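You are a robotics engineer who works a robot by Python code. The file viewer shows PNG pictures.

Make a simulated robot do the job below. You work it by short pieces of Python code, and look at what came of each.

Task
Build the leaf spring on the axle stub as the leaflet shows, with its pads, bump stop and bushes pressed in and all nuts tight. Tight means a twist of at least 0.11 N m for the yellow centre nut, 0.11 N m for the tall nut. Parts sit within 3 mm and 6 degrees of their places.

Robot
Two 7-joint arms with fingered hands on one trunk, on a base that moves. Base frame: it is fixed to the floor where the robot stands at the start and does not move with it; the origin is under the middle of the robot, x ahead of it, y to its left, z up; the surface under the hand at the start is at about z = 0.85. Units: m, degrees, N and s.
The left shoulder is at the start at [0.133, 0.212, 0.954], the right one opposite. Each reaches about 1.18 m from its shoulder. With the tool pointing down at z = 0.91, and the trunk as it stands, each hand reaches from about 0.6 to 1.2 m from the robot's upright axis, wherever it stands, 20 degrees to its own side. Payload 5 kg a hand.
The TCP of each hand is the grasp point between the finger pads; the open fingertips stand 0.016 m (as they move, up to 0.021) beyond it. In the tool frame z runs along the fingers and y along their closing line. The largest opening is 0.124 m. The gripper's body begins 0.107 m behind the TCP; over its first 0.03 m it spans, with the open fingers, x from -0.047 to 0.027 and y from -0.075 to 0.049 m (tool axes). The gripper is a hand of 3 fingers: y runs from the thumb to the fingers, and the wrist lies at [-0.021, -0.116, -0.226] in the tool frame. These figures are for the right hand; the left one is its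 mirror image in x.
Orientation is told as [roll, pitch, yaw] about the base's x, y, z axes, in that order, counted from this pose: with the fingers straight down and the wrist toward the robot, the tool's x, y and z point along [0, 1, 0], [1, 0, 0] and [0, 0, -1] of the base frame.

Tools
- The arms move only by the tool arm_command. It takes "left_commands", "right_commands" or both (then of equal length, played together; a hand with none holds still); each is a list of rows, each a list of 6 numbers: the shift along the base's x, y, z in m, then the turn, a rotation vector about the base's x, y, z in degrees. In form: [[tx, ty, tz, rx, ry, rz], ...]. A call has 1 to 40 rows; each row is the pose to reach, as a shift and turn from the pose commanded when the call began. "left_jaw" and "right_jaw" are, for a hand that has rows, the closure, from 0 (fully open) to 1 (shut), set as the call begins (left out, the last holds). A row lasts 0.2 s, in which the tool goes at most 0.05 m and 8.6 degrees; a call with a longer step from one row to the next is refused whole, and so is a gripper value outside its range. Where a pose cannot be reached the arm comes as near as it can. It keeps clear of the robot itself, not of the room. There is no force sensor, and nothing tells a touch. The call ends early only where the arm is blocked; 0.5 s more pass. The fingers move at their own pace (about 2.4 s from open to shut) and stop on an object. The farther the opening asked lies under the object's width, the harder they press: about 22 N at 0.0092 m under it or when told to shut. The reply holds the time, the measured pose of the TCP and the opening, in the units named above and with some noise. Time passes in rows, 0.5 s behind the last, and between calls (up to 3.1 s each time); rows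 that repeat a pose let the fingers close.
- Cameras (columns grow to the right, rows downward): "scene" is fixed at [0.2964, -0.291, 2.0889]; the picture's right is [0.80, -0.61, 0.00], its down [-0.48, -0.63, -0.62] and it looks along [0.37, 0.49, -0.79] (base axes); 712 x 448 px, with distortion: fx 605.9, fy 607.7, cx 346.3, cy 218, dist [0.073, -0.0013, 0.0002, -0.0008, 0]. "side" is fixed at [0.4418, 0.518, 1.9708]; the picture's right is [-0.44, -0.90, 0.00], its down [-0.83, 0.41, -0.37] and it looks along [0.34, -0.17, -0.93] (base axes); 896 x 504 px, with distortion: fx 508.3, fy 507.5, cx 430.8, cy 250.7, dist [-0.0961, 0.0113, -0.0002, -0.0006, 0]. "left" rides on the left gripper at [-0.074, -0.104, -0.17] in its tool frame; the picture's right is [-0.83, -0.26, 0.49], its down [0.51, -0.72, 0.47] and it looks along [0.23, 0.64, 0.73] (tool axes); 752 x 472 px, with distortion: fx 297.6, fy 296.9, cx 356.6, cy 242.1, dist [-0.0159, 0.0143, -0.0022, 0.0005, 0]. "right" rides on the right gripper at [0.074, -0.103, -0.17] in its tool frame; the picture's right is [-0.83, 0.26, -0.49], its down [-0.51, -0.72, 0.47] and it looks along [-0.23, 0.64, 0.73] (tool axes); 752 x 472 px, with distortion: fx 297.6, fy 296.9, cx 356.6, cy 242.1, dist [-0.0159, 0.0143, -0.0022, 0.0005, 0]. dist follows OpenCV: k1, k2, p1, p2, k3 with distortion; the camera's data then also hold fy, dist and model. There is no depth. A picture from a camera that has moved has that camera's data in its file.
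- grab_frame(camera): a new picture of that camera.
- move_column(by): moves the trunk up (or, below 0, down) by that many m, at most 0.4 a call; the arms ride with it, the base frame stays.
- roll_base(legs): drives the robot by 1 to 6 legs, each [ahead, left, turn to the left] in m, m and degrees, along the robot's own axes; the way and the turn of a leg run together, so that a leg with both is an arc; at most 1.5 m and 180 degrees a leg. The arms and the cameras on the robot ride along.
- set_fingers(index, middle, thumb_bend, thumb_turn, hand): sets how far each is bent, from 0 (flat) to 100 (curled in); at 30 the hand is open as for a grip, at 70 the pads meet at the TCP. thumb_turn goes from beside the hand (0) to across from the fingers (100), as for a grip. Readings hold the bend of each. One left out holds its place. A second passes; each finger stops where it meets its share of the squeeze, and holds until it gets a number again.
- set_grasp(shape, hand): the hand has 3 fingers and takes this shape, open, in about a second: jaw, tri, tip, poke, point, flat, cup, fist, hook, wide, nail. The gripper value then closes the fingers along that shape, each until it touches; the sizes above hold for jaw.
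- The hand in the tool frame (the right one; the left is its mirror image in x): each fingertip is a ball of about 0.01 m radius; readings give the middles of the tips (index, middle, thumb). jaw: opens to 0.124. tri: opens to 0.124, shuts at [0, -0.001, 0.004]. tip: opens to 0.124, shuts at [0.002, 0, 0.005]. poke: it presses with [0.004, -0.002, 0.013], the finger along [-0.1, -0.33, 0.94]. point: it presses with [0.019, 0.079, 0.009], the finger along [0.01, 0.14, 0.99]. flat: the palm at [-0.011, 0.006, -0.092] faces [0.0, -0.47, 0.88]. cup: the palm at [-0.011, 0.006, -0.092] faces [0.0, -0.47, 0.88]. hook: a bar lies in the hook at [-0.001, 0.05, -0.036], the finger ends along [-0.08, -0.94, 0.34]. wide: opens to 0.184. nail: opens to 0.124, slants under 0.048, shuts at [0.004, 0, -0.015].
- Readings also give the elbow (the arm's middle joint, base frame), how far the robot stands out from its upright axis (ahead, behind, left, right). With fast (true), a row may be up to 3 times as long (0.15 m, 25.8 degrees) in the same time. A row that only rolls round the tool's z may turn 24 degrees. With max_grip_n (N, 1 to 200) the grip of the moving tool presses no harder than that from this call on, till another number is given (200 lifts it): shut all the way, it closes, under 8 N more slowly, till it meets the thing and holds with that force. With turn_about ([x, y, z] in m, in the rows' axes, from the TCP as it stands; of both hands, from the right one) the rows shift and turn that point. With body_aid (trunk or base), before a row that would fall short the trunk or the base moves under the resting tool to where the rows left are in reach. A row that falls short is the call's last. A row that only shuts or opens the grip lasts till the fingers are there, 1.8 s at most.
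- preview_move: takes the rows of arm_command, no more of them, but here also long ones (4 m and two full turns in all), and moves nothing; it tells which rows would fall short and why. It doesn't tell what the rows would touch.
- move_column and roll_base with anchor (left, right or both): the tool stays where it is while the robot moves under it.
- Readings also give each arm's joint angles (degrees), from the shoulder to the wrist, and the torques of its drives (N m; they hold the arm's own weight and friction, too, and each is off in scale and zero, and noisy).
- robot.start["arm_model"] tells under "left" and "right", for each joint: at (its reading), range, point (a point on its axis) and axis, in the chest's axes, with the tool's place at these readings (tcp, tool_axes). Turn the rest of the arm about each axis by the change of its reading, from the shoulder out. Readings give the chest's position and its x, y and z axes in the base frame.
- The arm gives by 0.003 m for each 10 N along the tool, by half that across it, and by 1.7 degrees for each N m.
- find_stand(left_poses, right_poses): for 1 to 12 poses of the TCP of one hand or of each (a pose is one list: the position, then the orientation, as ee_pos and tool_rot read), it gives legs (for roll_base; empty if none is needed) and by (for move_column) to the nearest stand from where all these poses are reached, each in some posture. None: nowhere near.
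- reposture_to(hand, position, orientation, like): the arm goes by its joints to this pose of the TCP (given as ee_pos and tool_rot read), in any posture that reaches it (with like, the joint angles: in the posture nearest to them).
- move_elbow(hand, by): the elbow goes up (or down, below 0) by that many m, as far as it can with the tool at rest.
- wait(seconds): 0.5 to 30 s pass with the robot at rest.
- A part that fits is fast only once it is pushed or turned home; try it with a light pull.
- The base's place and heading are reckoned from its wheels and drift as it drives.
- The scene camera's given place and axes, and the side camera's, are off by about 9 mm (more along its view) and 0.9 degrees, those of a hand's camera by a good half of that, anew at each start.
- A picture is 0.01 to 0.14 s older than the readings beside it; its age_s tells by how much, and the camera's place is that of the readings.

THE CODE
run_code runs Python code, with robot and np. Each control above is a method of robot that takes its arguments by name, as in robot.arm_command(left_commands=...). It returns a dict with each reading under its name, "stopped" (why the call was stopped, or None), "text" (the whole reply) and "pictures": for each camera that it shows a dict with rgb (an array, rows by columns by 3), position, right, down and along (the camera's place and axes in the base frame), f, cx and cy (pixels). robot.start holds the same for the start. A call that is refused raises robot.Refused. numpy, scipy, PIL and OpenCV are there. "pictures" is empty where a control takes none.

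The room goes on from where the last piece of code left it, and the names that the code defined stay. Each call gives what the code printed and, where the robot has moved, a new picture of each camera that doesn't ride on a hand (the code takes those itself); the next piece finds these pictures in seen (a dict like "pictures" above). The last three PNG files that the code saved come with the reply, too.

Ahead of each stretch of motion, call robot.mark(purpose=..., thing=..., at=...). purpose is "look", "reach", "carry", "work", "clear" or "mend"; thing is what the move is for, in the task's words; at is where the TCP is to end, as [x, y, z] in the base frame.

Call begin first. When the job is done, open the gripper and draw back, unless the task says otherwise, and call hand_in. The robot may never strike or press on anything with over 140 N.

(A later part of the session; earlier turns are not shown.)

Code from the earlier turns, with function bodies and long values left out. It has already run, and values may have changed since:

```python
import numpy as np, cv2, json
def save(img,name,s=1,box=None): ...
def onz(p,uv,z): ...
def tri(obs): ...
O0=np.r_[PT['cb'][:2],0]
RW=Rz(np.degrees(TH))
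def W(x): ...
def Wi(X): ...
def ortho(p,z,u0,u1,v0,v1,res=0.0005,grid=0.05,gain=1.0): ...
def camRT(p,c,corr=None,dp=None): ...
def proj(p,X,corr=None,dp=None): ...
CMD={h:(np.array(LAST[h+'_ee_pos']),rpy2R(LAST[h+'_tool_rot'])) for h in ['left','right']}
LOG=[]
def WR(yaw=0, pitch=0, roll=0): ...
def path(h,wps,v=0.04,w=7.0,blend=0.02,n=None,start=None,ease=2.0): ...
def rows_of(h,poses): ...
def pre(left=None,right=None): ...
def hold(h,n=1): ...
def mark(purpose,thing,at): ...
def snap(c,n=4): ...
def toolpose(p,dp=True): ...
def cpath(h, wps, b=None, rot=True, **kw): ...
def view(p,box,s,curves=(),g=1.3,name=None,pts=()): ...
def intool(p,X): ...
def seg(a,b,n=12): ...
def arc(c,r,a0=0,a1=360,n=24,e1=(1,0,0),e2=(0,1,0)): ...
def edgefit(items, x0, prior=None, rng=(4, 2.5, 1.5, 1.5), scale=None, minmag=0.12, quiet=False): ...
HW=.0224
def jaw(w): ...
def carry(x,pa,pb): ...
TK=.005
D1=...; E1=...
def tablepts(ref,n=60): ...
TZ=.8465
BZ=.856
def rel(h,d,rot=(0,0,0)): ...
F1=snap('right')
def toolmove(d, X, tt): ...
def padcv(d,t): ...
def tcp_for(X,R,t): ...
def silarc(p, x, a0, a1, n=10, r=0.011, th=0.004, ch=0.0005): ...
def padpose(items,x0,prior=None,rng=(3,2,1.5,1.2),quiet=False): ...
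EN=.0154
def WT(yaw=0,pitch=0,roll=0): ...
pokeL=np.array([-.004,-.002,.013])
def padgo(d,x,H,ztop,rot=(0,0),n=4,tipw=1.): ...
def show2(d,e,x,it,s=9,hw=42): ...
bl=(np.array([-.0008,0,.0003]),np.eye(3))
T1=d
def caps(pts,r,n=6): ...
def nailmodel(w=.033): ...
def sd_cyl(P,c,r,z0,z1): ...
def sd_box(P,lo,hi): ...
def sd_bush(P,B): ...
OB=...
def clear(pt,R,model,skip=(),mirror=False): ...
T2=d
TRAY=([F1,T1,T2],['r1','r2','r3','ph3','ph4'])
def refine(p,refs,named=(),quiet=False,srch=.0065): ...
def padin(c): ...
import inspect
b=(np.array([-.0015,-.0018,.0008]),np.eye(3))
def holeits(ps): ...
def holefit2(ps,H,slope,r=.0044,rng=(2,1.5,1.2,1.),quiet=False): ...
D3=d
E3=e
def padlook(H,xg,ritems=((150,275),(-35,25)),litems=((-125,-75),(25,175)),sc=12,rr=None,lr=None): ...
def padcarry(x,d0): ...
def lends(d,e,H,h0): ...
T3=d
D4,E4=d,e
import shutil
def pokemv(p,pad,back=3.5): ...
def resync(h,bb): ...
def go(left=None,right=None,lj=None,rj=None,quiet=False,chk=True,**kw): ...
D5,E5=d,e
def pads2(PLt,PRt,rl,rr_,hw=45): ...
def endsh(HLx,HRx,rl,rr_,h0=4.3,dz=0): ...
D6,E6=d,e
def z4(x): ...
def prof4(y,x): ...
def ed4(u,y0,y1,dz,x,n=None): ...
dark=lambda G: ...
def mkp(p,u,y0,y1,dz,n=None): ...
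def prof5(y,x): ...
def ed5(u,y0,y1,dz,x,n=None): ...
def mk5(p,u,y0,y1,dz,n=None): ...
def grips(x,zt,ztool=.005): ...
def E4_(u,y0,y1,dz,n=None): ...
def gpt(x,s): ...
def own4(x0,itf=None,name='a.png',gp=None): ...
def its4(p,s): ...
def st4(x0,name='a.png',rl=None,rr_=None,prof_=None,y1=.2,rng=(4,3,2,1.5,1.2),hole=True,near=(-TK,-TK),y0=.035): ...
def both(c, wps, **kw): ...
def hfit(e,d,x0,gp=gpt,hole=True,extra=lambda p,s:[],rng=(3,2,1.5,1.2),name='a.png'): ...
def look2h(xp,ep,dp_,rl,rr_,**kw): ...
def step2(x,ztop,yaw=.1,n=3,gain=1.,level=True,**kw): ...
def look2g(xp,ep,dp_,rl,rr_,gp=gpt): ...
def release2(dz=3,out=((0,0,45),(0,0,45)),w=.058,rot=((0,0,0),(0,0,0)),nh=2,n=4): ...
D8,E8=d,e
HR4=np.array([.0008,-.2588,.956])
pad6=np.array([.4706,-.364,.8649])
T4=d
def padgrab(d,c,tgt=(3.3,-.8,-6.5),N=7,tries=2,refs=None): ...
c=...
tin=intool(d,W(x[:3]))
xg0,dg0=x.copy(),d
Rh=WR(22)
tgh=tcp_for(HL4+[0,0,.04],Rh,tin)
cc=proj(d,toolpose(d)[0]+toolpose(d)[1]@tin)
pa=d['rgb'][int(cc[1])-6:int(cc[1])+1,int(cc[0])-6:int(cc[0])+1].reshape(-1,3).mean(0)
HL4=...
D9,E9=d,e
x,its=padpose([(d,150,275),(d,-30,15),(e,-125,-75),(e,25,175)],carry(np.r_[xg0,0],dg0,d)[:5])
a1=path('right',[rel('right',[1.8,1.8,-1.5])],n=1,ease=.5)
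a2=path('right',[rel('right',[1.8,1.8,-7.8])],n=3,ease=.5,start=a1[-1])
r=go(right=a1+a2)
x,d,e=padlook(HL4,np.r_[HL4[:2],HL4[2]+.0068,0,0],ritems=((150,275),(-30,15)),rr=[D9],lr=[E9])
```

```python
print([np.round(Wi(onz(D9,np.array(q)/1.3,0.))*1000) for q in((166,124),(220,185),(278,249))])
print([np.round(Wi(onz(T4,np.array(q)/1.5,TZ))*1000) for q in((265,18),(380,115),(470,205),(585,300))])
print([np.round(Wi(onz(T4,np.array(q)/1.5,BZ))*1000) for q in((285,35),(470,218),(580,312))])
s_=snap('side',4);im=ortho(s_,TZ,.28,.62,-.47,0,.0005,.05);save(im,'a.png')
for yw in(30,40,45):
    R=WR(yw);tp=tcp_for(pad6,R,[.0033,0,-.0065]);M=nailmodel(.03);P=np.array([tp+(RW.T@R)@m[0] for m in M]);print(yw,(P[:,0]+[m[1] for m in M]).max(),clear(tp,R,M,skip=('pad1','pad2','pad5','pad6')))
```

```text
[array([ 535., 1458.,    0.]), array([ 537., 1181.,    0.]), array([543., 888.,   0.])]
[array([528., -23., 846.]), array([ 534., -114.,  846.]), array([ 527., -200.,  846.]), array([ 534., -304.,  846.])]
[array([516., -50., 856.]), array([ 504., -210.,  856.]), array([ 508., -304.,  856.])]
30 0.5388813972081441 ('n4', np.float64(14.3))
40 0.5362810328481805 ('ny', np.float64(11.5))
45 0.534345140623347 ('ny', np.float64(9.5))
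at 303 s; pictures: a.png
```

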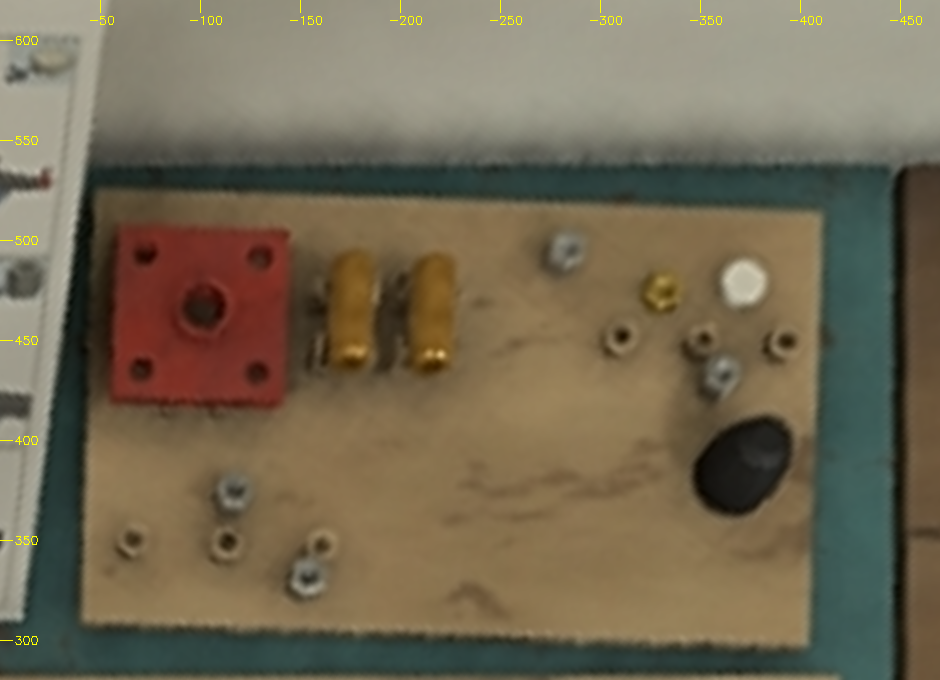

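```python
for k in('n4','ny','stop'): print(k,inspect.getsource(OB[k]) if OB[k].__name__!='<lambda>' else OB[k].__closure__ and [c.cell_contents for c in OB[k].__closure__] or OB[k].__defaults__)
def vcyl(c,r,z1,z0=.856):
    def f(P):
        a=np.linalg.norm(P[:,:2]-np.array(c[:2]),axis=1)-r;b_=P[:,2]-z1
        return np.where((a>0)&(b_>0),np.hypot(a,b_),np.maximum(a,b_))
    return f
OB['wall']=lambda P:.536-P[:,0]
for i,cc in enumerate([(.3435,-.0635),(.3421,-.1098),(.3408,-.1569),(.4434,-.304),(.4424,-.3438),(.4409,-.3846)]): OB['r%d'%(i+1)]=vcyl(cc,.009,.862)
for k in('pad1','pad2','pad5'): OB.pop(k,None)
def clear3(pt,R,model,skip=(),mirror=False,k=3):
    M=np.array([m[0] for m in model])*[-1 if mirror else 1,1,1];rr=np.array([m[1] for m in model]);P=np.array(pt)+M@(RW.T@R).T
    o={k_:round(float((f(P)-rr).min())*1000,1) for k_,f in OB.items() if k_ not in skip};return sorted(o.items(),key=lambda a:a[1])[:k]
for yw in(-90,-75,-60,-45,-30,30,45,60):
  for pt_ in(0,-6):
    R=WT(yw,pt_);print(yw,pt_,clear3(tcp_for(pad6,R,[.0033,-.001,-.006]),R,nailmodel(.024),skip=('pad6',)))
```

```text
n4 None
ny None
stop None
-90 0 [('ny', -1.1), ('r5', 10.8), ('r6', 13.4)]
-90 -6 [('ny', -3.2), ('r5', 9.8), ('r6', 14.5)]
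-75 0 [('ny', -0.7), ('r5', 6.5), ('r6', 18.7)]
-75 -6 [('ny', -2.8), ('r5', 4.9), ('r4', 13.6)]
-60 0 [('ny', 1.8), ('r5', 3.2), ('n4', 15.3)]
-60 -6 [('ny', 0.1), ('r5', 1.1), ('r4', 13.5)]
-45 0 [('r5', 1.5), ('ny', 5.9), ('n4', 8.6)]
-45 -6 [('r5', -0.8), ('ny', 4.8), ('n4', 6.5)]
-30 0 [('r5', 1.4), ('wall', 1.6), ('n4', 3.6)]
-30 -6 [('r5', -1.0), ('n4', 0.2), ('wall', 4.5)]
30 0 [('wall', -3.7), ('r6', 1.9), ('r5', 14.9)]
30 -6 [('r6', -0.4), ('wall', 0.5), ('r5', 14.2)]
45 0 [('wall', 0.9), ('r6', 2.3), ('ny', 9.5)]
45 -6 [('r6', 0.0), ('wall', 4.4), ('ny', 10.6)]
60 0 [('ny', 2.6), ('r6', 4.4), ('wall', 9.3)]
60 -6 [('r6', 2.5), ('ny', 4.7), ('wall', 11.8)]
at 303 s; pictures: none, as the robot has not moved
```

```python
TP=[T1,T2,T3,T4,F1]
def multi(P,pics,hw=22,s=8,curves=(),name='a.png',g=1.3,cols=5):
    ims=[]
    for p in pics:
        c=proj(p,W(P))
        if not(0<c[0]<p['rgb'].shape[1] and 0<c[1]<p['rgb'].shape[0]): continue
        c=np.round(c);im=view(p,(c[0]-hw,c[1]-hw,c[0]+hw,c[1]+hw),s,curves(p) if callable(curves) else curves,g=g);o=np.zeros((2*hw*s,2*hw*s,3),np.uint8);o[:im.shape[0],:im.shape[1]]=im;ims.append(o)
    while len(ims)%cols and len(ims)>cols: ims.append(ims[0]*0)
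    out=np.vstack([np.hstack(ims[i:i+cols]) for i in range(0,len(ims),cols)])
    if name: save(out,name)
    return out
a=multi([.342,-.135,.862],[T1,T2,T3,T4,D6],hw=60,s=3,curves=[W(arc([.3408,-.1569,.862],.009)),W(arc([.3421,-.1098,.862],.009))])
b2=multi([.455,-.335,.862],[T1,T2,T3,F1,E5],hw=45,s=4,curves=[W(arc([.4424,-.3438,.862],.009)),W(arc([.467,-.326,.864],.009)),W(arc([.422,-.352,.870],.009))],name='b.png')
```

```text
at 303 s; pictures: a.png, b.png
```

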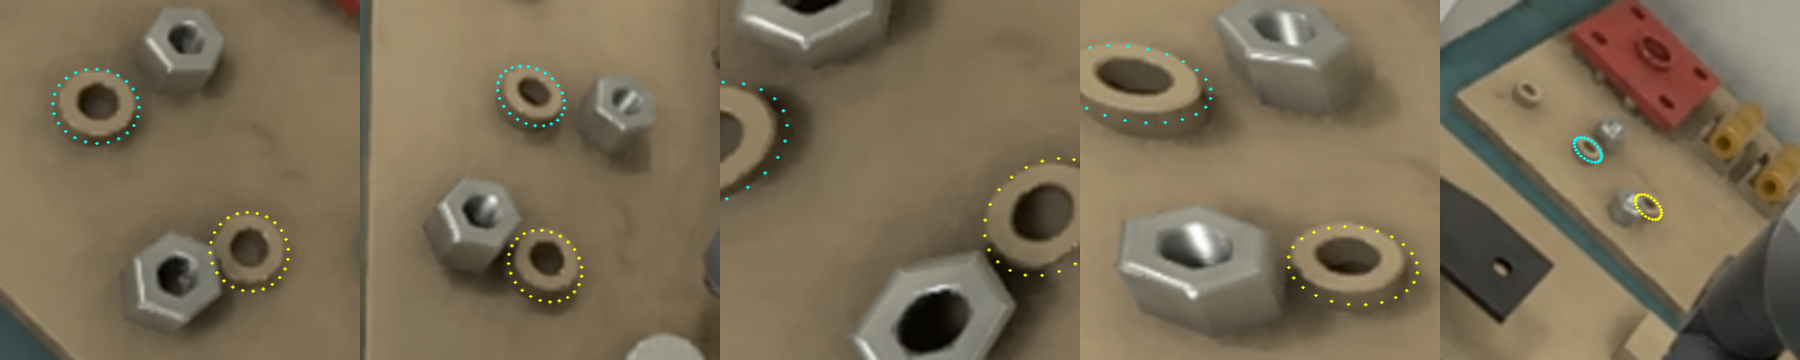

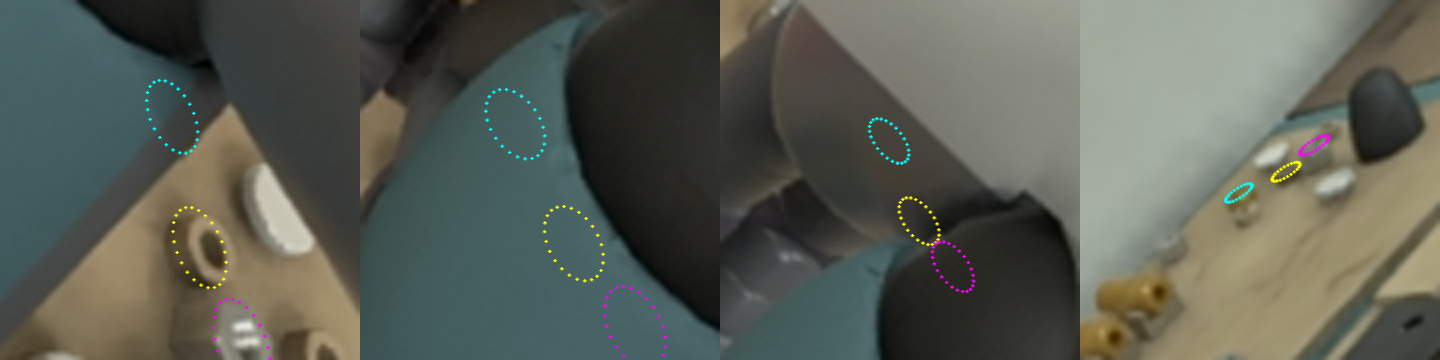

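```python
for i,cc in enumerate([(.3435,-.0635),(.3421,-.1098),(.3408,-.1569),(.4434,-.304),(.4424,-.3438),(.4409,-.3846)]): OB['r%d'%(i+1)]=vcyl(cc,.0078,.8622)
for yw in(48,52,56):
  for pt_ in(-4,-7):
    R=WR(yw,pt_);print(yw,pt_,clear3(tcp_for(pad6,R,[.0033,-.001,-.0057]),R,nailmodel(.024),skip=('pad6',)))
Rg=WR(52,-6);tg=tcp_for(pad6,Rg,[.0033,-.001,-.0057])+[-.010,0,.022]
mark('clear','pad in the left hole of the fourth leaf',Wi(CMD['right'][0])+[0,0,.03])
a1=path('right',[rel('right',[0,0,1.5])],n=1,ease=.5)
a2=path('right',[rel('right',[0,-2,34])],n=3,ease=1,start=a1[-1])
r=go(right=a1+a1[-1:]*1+a2,rj=jaw(.034))
d=snap('right',8);e=snap('left',8);refine(d,[D9],quiet=True);refine(e,[E9],quiet=True)
xp,its=padpose([(d,150,340),(e,0,350)],np.r_[HL4[:2],HL4[2]+.0062,0,0]);print(xp[:3]-HL4);PL4=xp.copy()
show2(d,e,xp,its,s=12,hw=28)
```

```text
48 -4 [('r6', 2.2), ('wall', 5.6), ('ny', 8.4)]
48 -7 [('r6', 1.4), ('wall', 8.1), ('ny', 8.4)]
52 -4 [('r6', 2.8), ('ny', 6.7), ('wall', 7.6)]
52 -7 [('r6', 2.0), ('ny', 6.8), ('wall', 10.2)]
56 -4 [('r6', 3.5), ('ny', 4.8), ('wall', 10.0)]
56 -7 [('r6', 2.8), ('ny', 4.9), ('wall', 12.5)]
right t 304.4 at [  2.8 247.5 989.2] err [-3.6 -1.9 -1.5] [ 0.1   0.29 -0.09] w 0.0343 bend [70.0, 93.0, 50.0, 100.0] elb [-0.05 -0.27  1.18]
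   right joints allow a turn about the tool's z of [120.0, -220.0]
fit [  1.87 251.29 962.46   3.36   4.61] sd [0.16 0.17 0.28 1.38 1.63] rms [(0.31, 19), (0.21, 35)]
[-0.0004 -0.0003  0.0066]
at 304 s; pictures: scene, side, a.png
```

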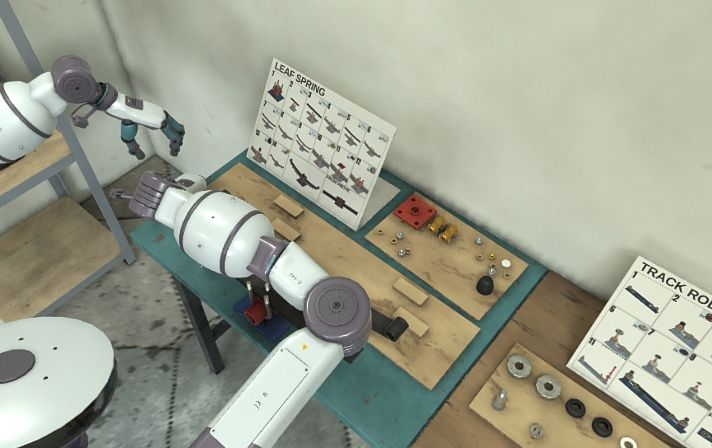

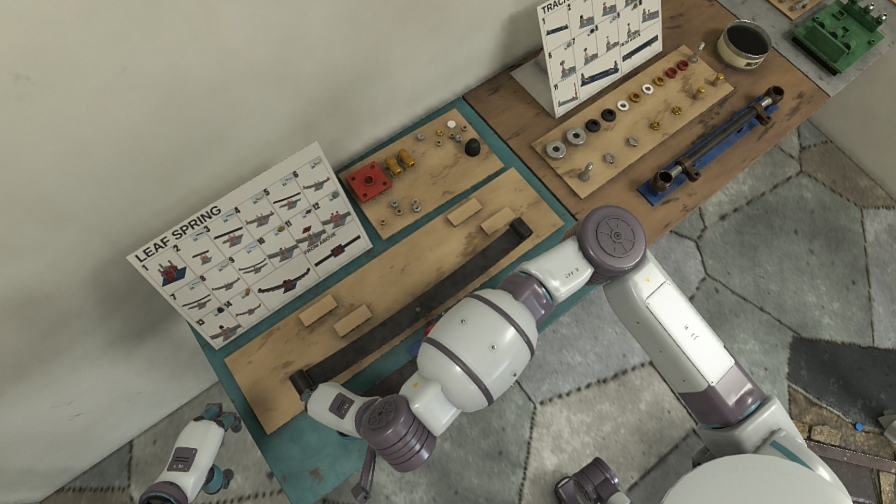

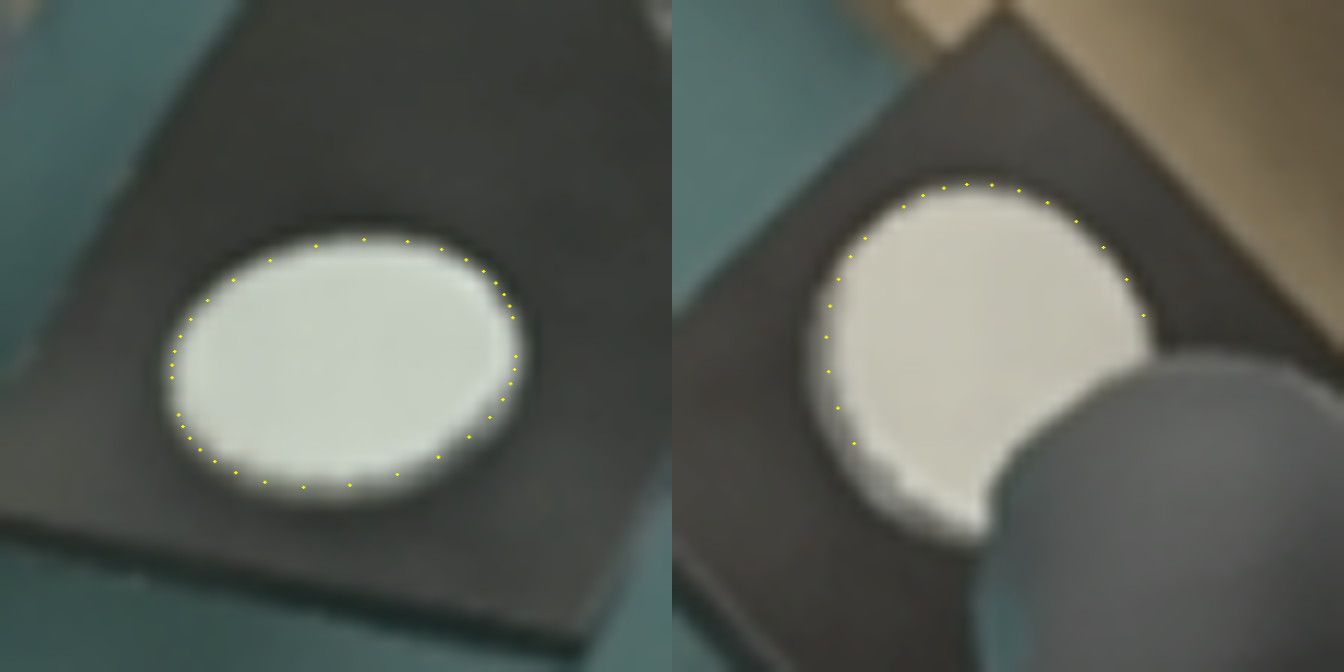

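```python
s_=snap('side',2);sc_=snap('scene',2)
for a,b_ in(((557,115),(567,366)),((538,5),(639,256))): print(np.round(Wi(tri([(s_,a),(sc_,b_)]))*1000))
print('wrist',np.round((tg+RW.T@Rg@[-.021,-.116,-.226])*1000),'cam',np.round((tg+RW.T@Rg@[.074,-.103,-.17])*1000))
rr=cpath('right',[([.03,.21,1.022],WR(24)),([.25,-.12,1.02],WR(38,-3)),(tg+[-.025,.015,.07],Rg),(tg,Rg)],b=b,v=.042,blend=.04,ease=3)
print(len(rr));pre(right=rr)
```

```text
[ 327. -610.  859.]
[ 474. -607. 1117.]
wrist [ 386. -470. 1101.] cam [ 326. -401. 1038.]
23
['right hand would fall short: row 22, 23 (row 22: the arm is stretched; short by 0.019 m and 0.0 degrees; the last pose is in reach with the trunk moved by -0.05 m; with body_aid the robot looks for a place from which the rows are in reach)']
at 304 s; pictures: scene, side
```

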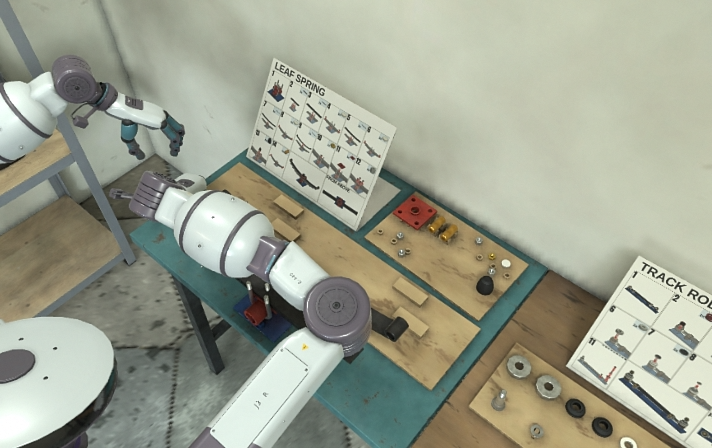

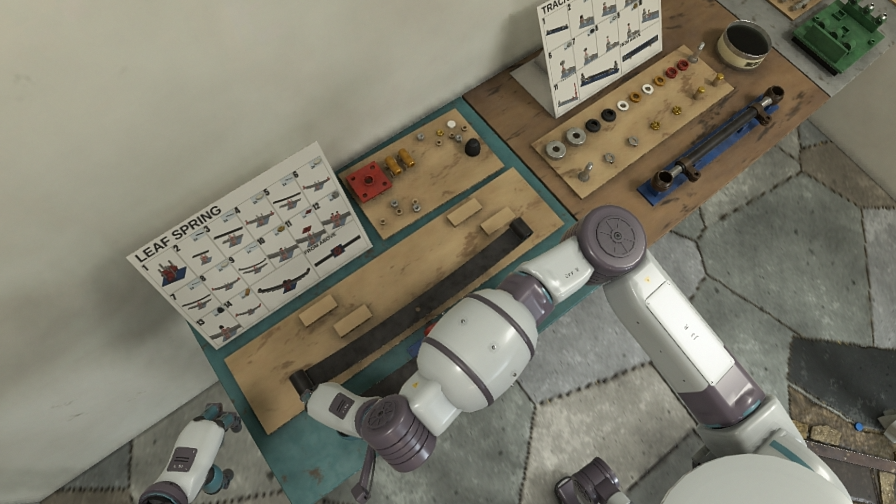

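```python
def reach_ok(h,wps,**kw):
    x=path(h,wps,n=12,**kw);t=robot.preview_move(**{h+'_commands':rows_of(h,x)})['text'];return 'ok' if 'every row is in reach' in t else t.split('\n')[0][:170]
for yw,pt_,ro in[(-45,0,0),(-52,0,0),(-52,-2,6),(-52,-2,-6),(-58,-3,6),(-48,-2,10),(52,0,-12),(50,-3,-14)]:
    R=WT(yw,pt_,ro);tp=tcp_for(pad6,R,[.0033,-.001,-.0057])
    print(yw,pt_,ro,clear3(tp,R,nailmodel(.024),skip=('pad6',)),np.round((tp+RW.T@R@[-.021,-.116,-.226])*1000),reach_ok('right',[([.25,-.12,1.02],WR(0)),(tp+[-.02,0,.07],R),(tp+[.004,0,-.003],R)]))
```

```text
-45 0 0 [('r5', 2.1), ('ny', 6.1), ('n4', 8.7)] [ 372. -300. 1085.] ok
-52 0 0 [('r5', 2.8), ('ny', 4.0), ('n4', 11.7)] [ 381. -288. 1085.] ok
-52 -2 6 [('r5', 1.6), ('ny', 4.2), ('n4', 9.5)] [ 358. -297. 1077.] ok
-52 -2 -6 [('r5', 2.4), ('ny', 2.7), ('n4', 12.7)] [ 394. -268. 1082.] ok
-58 -3 6 [('r5', 2.1), ('ny', 2.2), ('n4', 12.2)] [ 364. -282. 1075.] ok
-48 -2 10 [('r5', 1.1), ('ny', 6.0), ('n4', 6.7)] [ 343. -315. 1073.] ok
52 0 -12 [('r6', 3.1), ('ny', 4.8), ('wall', 12.0)] [ 382. -441. 1085.] right hand would fall short: row 12 (row 12: the arm is stretched; short by 0.007 m and 0.0 degrees; the last pose is in reach with the trunk moved by -0.05 m; with body_
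50 -3 -14 [('r6', 1.6), ('ny', 6.1), ('wall', 13.7)] [ 367. -442. 1078.] ok
at 304 s; pictures: scene, side
```

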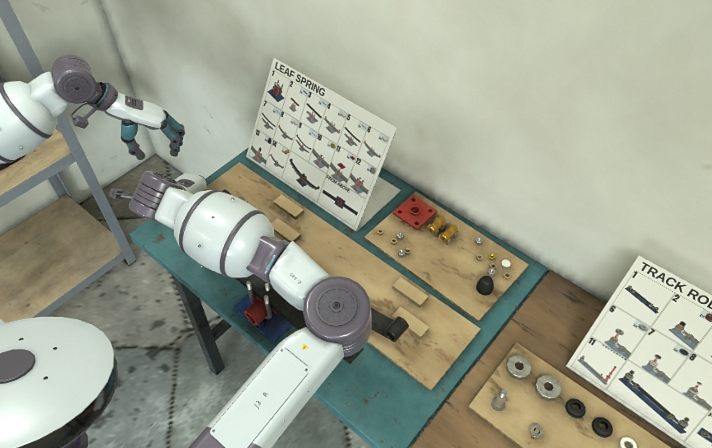

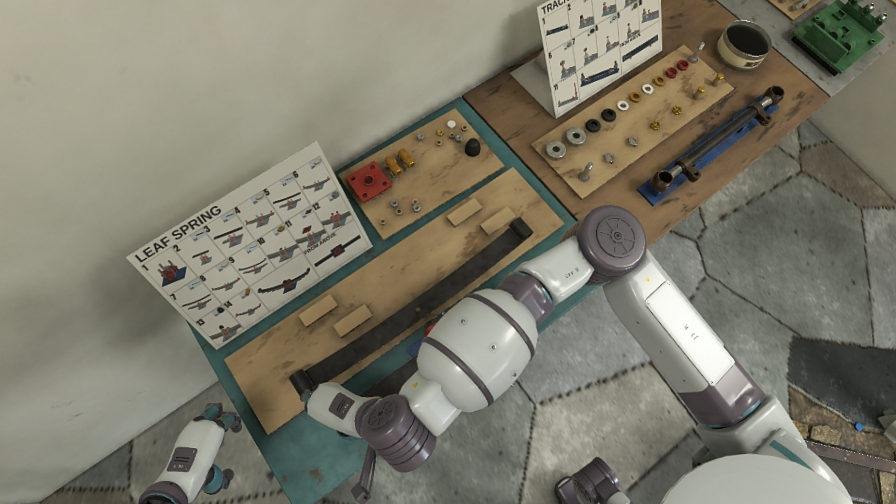

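```python
Rg=WR(-50,-2);tg=tcp_for(pad6,Rg,[.0033,-.001,-.0057])+[-.004,0,.024]
mark('reach','second pad for the fourth leaf',tg+[.004,0,-.024])
LAST=robot.set_grasp(shape='poke',hand='left')
rr=cpath('right',[([.03,.21,1.022],WR(18)),([.25,-.12,1.02],WR(-20)),(tg+[-.025,.015,.07],Rg),(tg,Rg)],b=b,v=.042,blend=.04,ease=3)
RpL=WT(-45,-19);hovL=tcp_for(PL4[:3]+[0,0,.022],RpL,pokeL)
ll=cpath('left',[(hovL+[.005,.03,.02],RpL),(hovL,RpL)],b=bl,v=.025,blend=.03)
ll=hold('left',len(rr)-len(ll))+ll;print(len(rr))
r=go(left=ll,right=rr,rj=jaw(.025))
d=snap('right',8);refine(d,[T4,T3]+TRAY[0],TRAY[1])
view(d,(0,0,752,472),2,[W(arc(pad6,.011))]+[W(arc([*cc,.862],.0077)) for cc in[(.4434,-.304),(.4424,-.3438),(.4409,-.3846)]],name='a.png');
```

```text
23
left t 311.1 at [  0.5 254.5 998. ] err [-3.3 -1.3  0.9] [0.28 0.01 0.11] w 0.0 bend [71.0, 93.0, 100.0, 100.0] elb [-0.49  0.63  1.11]
right t 311.1 at [ 464.9 -366.2  880.5] err [-1.5 -1.1 -1.8] [0.11 0.   0.06] w 0.0255 bend [72.0, 93.0, 50.0, 100.0] elb [-0.06 -0.4   1.11]
   left joints allow a turn about the tool's z of [180.0, -150.0]
   right joints allow a turn about the tool's z of [20.0, -80.0]
refine: no landmarks
at 311 s; pictures: scene, side, a.png
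```

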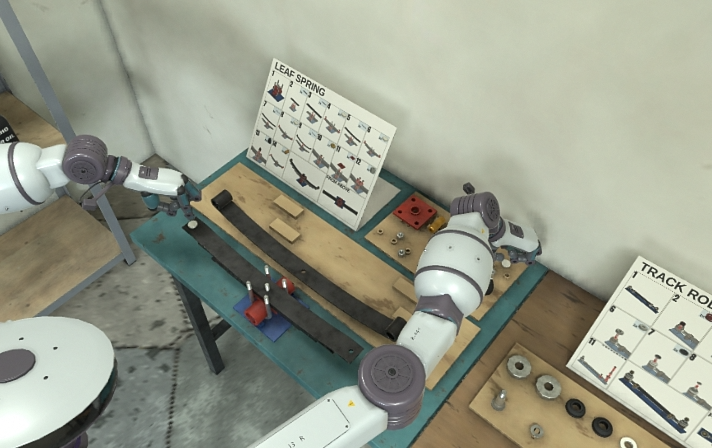

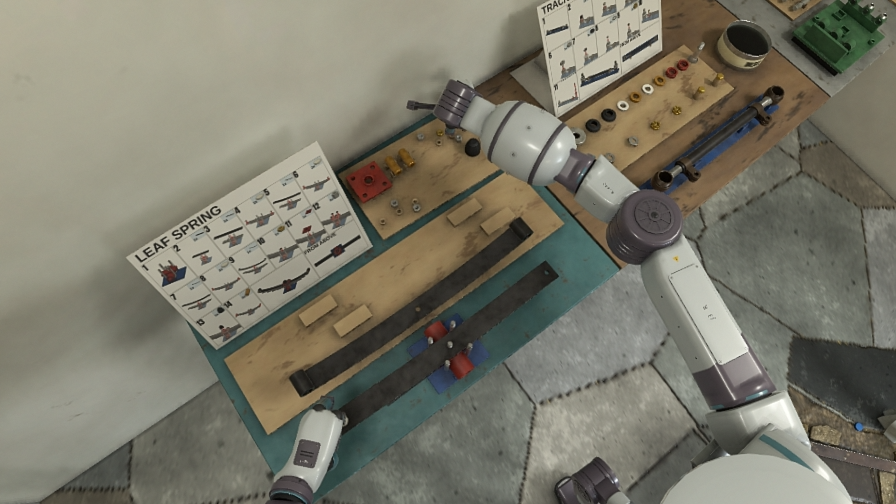

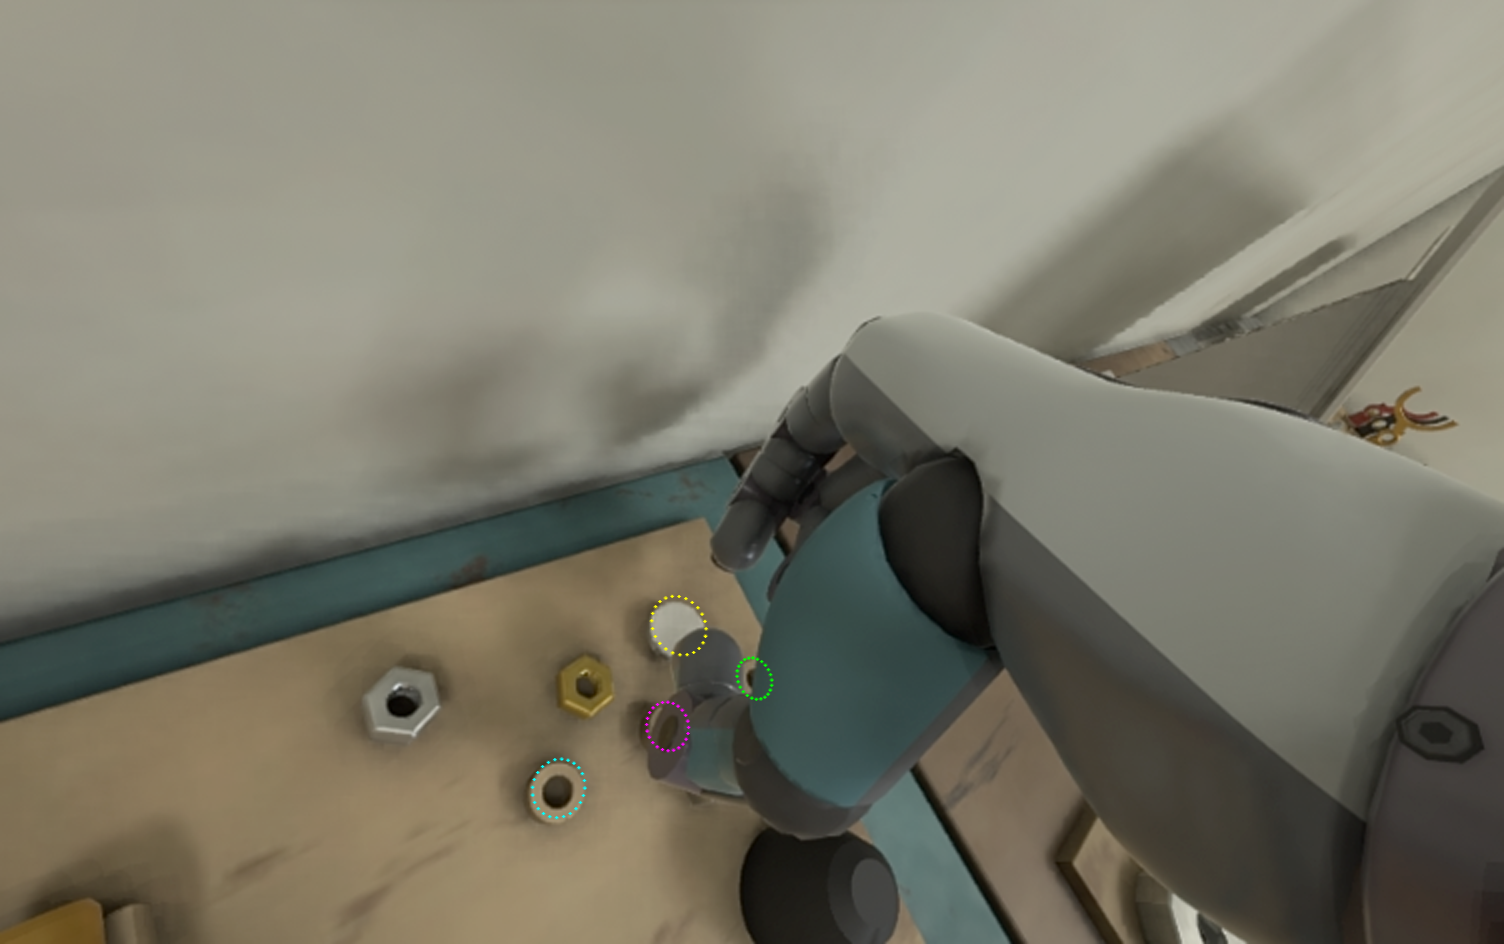

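```python
reg=(.36,.53,-.40,-.19)
save(np.hstack([ortho(p,BZ,*reg,.0005,.05) for p in(d,T4,T3,T1)]),'a.png')
```

```text
at 311 s; pictures: a.png
```

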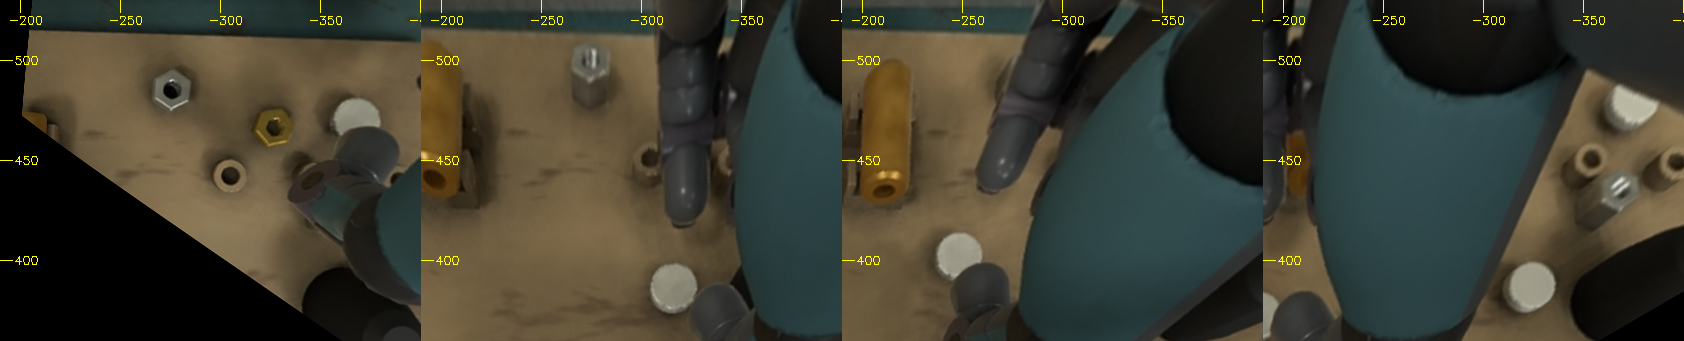

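```python
s_=snap('side',8)
# tray far edge from T4
xe=edgefit([(T4,lambda x:W(seg([x[0]+x[1]*.05,-.2,BZ],[x[0]-x[1]*.05,-.3,BZ],16)))],[.513,.03],scale=[1e-3,.01],rng=(3,2,1.2))
def fix6(d,quiet=False):
    d['dp']=np.r_[RW@np.array([.0013,-.0009,-.0011]),0,0,0]
    r4=np.array([.4434,-.304,.862])
    its=[(d,lambda x:W(arc(r4-x[:3],.0077,n=20))),(d,lambda x:W(arc(r4-x[:3],.0041,n=16))),(d,lambda x:silarc(d,np.r_[pad6-x[:3],0,0],190,340,14)),
         (d,lambda x:W(seg([xe[0]+xe[1]*.03,-.22,BZ],[xe[0]-xe[1]*.13,-.38,BZ],16)-x[:3]))]
    x=edgefit(its,[0,0,0],prior=lambda x:list(x/.001),rng=(3,2,1.5,1.2),quiet=quiet);return x,its
x,its=fix6(d);view(d,(150,230,400,440),5,[i[1](x) for i in its],name='a.png')
x2,it2=padpose([(d,170,345)],np.r_[pad6,0,0],prior=lambda x:[(x[2]-.8649)/.00002,x[3]*10,x[4]*10]);print(intool(d,W(x2[:3]))*1000,intool(d,W(pad6-x[:3]))*1000)
```

```text
fit [514.4    3.27] sd [0.15 0.48] rms [(0.04, 16)]
fit [-0.49 -0.43 -0.15] sd [0.09 0.11 0.32] rms [(0.24, 20), (0.44, 16), (0.75, 4), (0.12, 16)]
fit [ 469.85 -363.25  864.9     0.     -0.  ] sd [0.14 0.15 0.02 0.1  0.1 ] rms [(0.1, 15)]
[ 3.2038 -1.9395 15.4977] [ 3.956  -0.8901 15.3939]
at 311 s; pictures: a.png
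```

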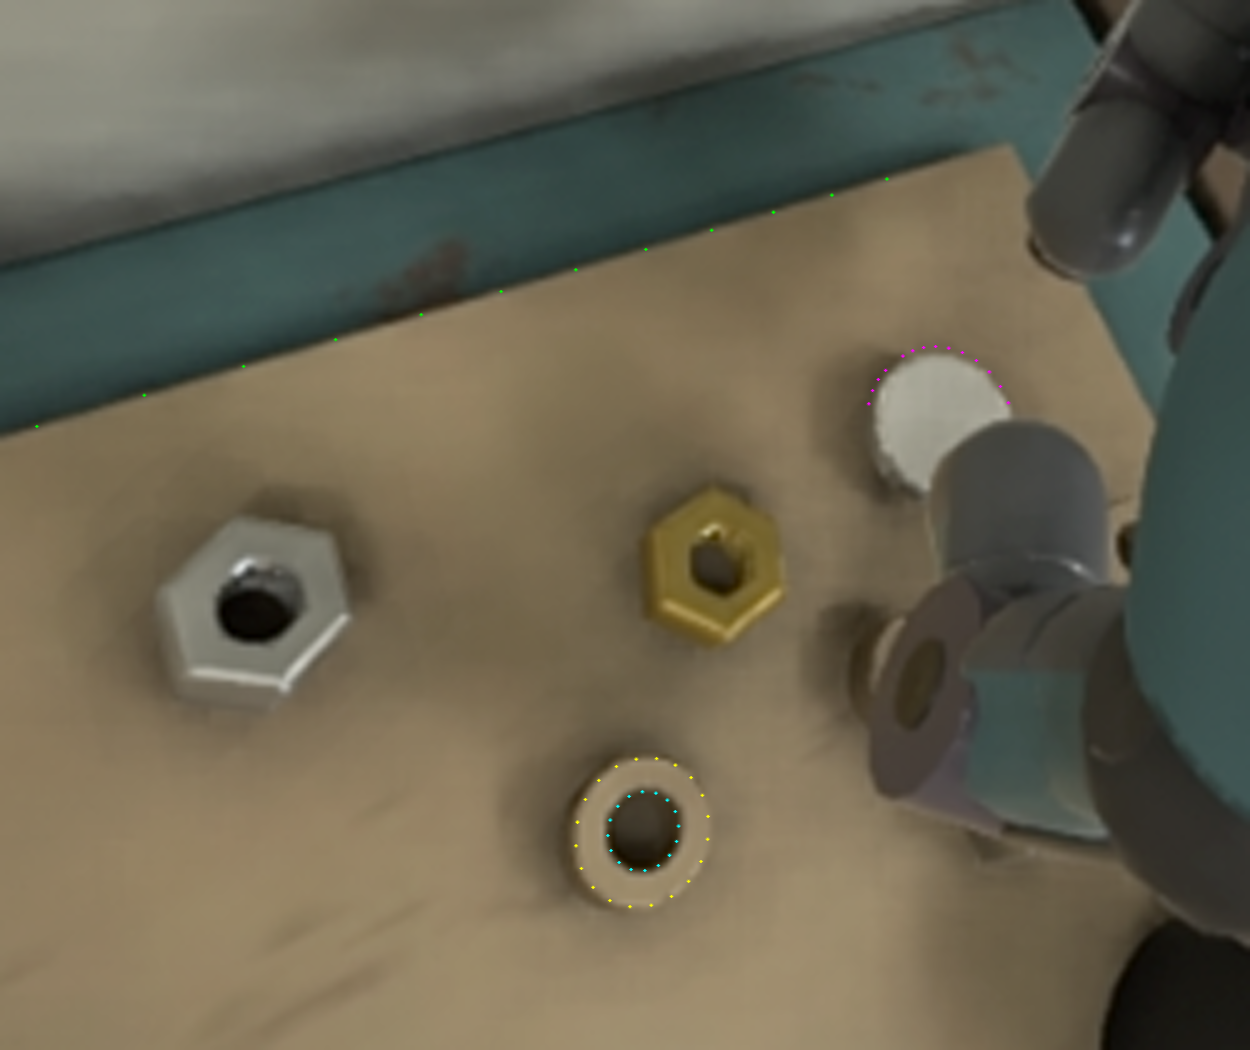

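```python
T5=d;T5['dp'][:3]+=RW@x[:3]*0
T5['tp']=tablepts(T5)+[W([.4429,-.3038,.862]),Wi(onz(T5,(201,351),.870))@RW.T+O0,onz(T5,(293,343),.864),onz(T5,(351,259),BZ),onz(T5,(237,285),TZ),onz(T5,(345,243),TZ),onz(T5,(112,302),TZ),onz(T5,(215,420),BZ),onz(T5,(130,432),BZ)]
def padgrab(d,c,tgt=(3.3,-.8,-6.2),N=7,tries=2,refs=None,ar=(150,350)):
    for k in range(tries):
        mv=toolmove(d,c,tgt);print('mv',np.round(mv,1))
        wp=[rel('right',np.r_[mv[:2],mv[2]*.25]),rel('right',mv)] if np.linalg.norm(mv[:2])>5 else [rel('right',mv)]
        r=go(right=path('right',wp,n=3 if np.linalg.norm(mv)>5 else 1,ease=1 if np.linalg.norm(mv)>5 else .5,blend=.003),quiet=True)
        d=snap('right',6);refine(d,refs,[]);x,its=padpose([(d,*ar)],np.r_[c,0,0],prior=lambda x:[(x[2]-.8649)/.00002,x[3]*10,x[4]*10],quiet=True);c=np.r_[x[:2],.8649]
        t=intool(d,W(c))*1000;print('pad',np.round(c*1000,1),'in tool',np.round(t,1))
        if d.get('nl',0)<4: return None,d,c
        if abs(t[0]-tgt[0])<1.2 and abs(t[1]-tgt[1])<2.5 and -7.8<t[2]<-5.2: break
    else: return None,d,c
    r=go(right=hold('right',1),rj=1.0,max_grip_n=N);print(r['right_fingertips'])
    return t,snap('right',6),c
t,d,c=padgrab(T5,np.r_[x2[:2],.8649],refs=[T5],ar=(195,345))
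cc=proj(d,W(c));view(d,(cc[0]-60,cc[1]-45,cc[0]+50,cc[1]+55),8,padcv(d,t/1000) if t is not None else [W(arc(c,.011))],name='a.png');
```

```text
mv [ -0.    0.8 -21.7]
right refined n 9 / 10 dp [ 3.2 -1.6  0.2] [-0.06 -0.04  0.  ] med res 0.31
pad [ 470.1 -363.1  864.9] in tool [ 4.3 -1.6 -4.7]
mv [ 0.3  1.2 -1.5]
right refined n 9 / 10 dp [ 3.7 -1.5 -1.3] [-0.04 -0.03  0.04] med res 0.31
pad [ 469.9 -363.2  864.9] in tool [ 3.8 -0.9 -5.2]
right t 313.8 at [ 464.1 -365.1  860.6] err [-2.6 -2.1  1.5] [0.19 0.07 0.06] w 0.0143 bend [73.0, 96.0, 50.0, 100.0] elb [-0.06 -0.4   1.1 ]
   right joints allow a turn about the tool's z of [20.0, -80.0]
[[0.0047, 0.0153, -0.0133], [-0.0133, -0.005, -0.0623], [0.003, -0.0202, -0.0169]]
at 314 s; pictures: scene, side, a.png
```

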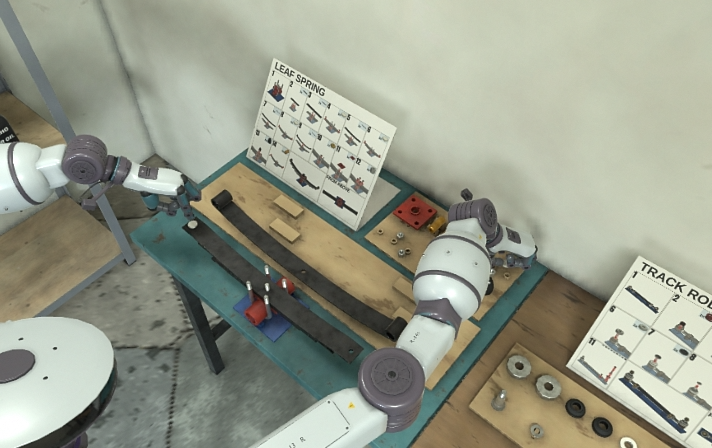

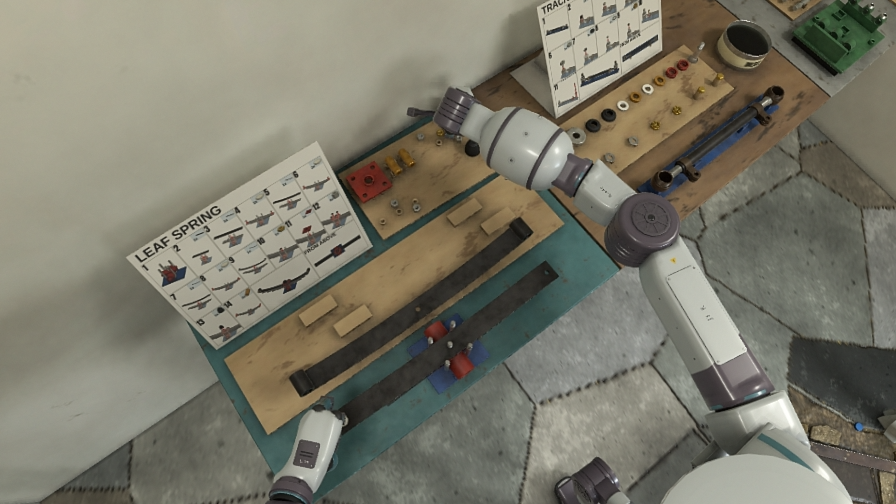

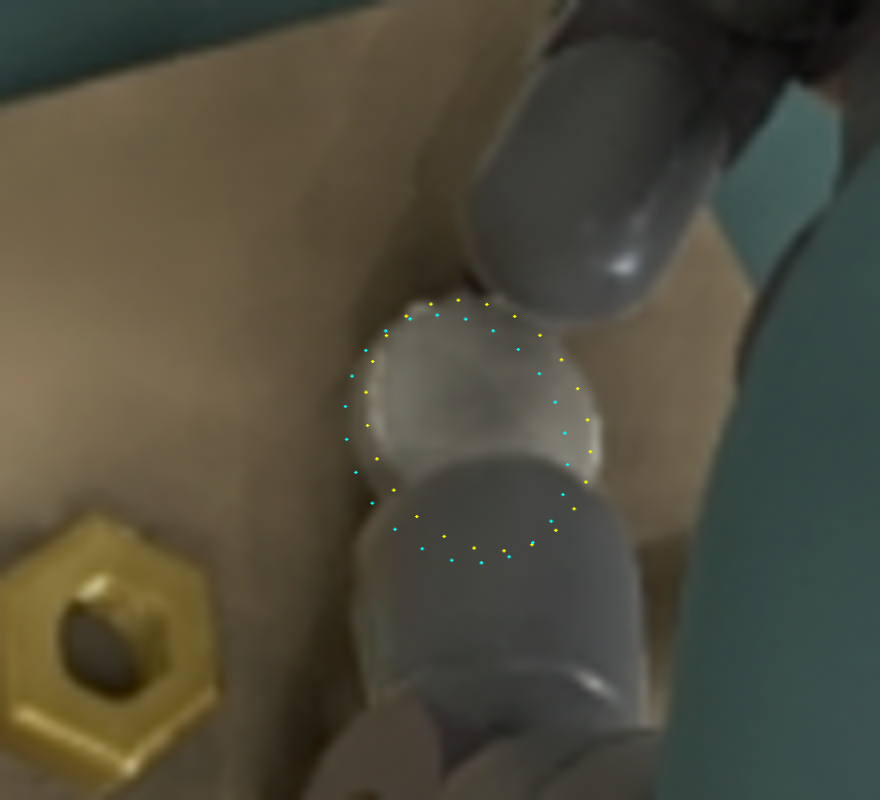

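```python
T6=d;refine(d,[T5],quiet=True);tin=np.array([.0033,-.0012,-.005])
Rh=WR(14,0,3);tgh=tcp_for(HR4+[0,0,.04],Rh,tin)
mark('carry','pad to the right end hole of the fourth leaf',tgh-[0,0,.034])
r=go(right=path('right',[rel('right',[-3,0,40])],n=4,ease=1),quiet=True)
d=snap('right',4);cc=proj(d,toolpose(d)[0]+toolpose(d)[1]@tin);print(r['right_gripper_width'])
pa=d['rgb'][int(cc[1])-6:int(cc[1])+1,int(cc[0])-6:int(cc[0])+1].reshape(-1,3).mean(0);print(pa)
if pa[2]>.78*pa[0] and pa[0]>70 and r['right_gripper_width']>.007:
    rr=cpath('right',[([.43,-.35,.96],WR(-42)),([.24,-.30,1.012],WR(-10)),(tgh+[.04,0,.02],Rh),(tgh,Rh)],b=b,v=.04,blend=.04)
    r=go(right=rr)
    d=snap('right',8);e=snap('left',8);refine(d,[D8,D4,D1],['uNL']);refine(e,[E4,E1,E8],['uNL'])
    D10,E10=d,e
    c_=Wi(camRT(d,'right')[1])-HR4;an=np.degrees(np.arctan2(c_[1],c_[0]))
    def rhole(d,e,Hs):
        its=[(d,lambda x:W(x[:3]+arc([0,0,0],.0044,an-70,an+55,9))),(d,lambda x:W(x[:3]+arc([0,0,0],.0044,an+150,an+240,7))),
         (e,lambda x:W(x[:3]+seg([-HW,-EN+.004,-TK],[-HW,.02,-TK],8))),(e,lambda x:W(x[:3]+seg([HW,-EN+.004,0],[HW,.02,0],8))),(e,lambda x:W(x[:3]+seg([-HW+.002,-EN,0],[HW-.002,-EN,0],10))),
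         (d,lambda x:W(x[:3]+seg([-HW,.002,-TK],[-HW,.024,-TK],10)))]
        return edgefit(its,Hs,rng=(3,2,1.5,1.2),minmag=.06),its
    HR4,its=rhole(d,e,HR4);show2(d,e,HR4,its,s=11,hw=32);shutil.copy('a.png','b.png')
    pos,R=toolpose(d);x,its=padpose([(d,150,275),(d,-25,15),(e,20,160)],np.r_[Wi(pos+R@tin),0,0],rng=(2,1.5,1.2));print(np.round(intool(d,W(x[:3]))*1000,1),x[:3]-HR4)
    show2(d,e,x,its,s=16,hw=22)
```

```text
0.0125
[92.7959 91.102  80.2245]
right t 318.5 at [   1.2 -260.6  988.9] err [-3.  -1.  -1.2] [ 0.13  0.26 -0.04] w 0.0124 bend [73.0, 100.0, 50.0, 100.0] elb [-0.32 -0.71  1.14]
   right joints allow a turn about the tool's z of [120.0, -220.0]
right refined n 41 / 42 dp [-0.2 -2.1  0.9] [-0.04 -0.08  0.19] med res 0.12
left refined n 58 / 59 dp [-1.   2.1 -0.7] [ 0.02 -0.03 -0.04] med res 0.08
fit [   0.94 -259.1   955.87] sd [0.12 0.16 0.2 ] rms [(0.0, 9), (0.11, 7), (0.09, 8), (0.22, 8), (0.06, 10), (0.0, 10)]
fit [   0.62 -258.52  994.76    2.13   -6.38] sd [0.25 0.18 0.35 2.61 3.16] rms [(0.29, 12), (0.68, 4), (0.15, 12)]
[ 3.9  0.5 -4.1] [-0.0003  0.0006  0.0389]
at 318 s; pictures: scene, side, b.png, a.png
```

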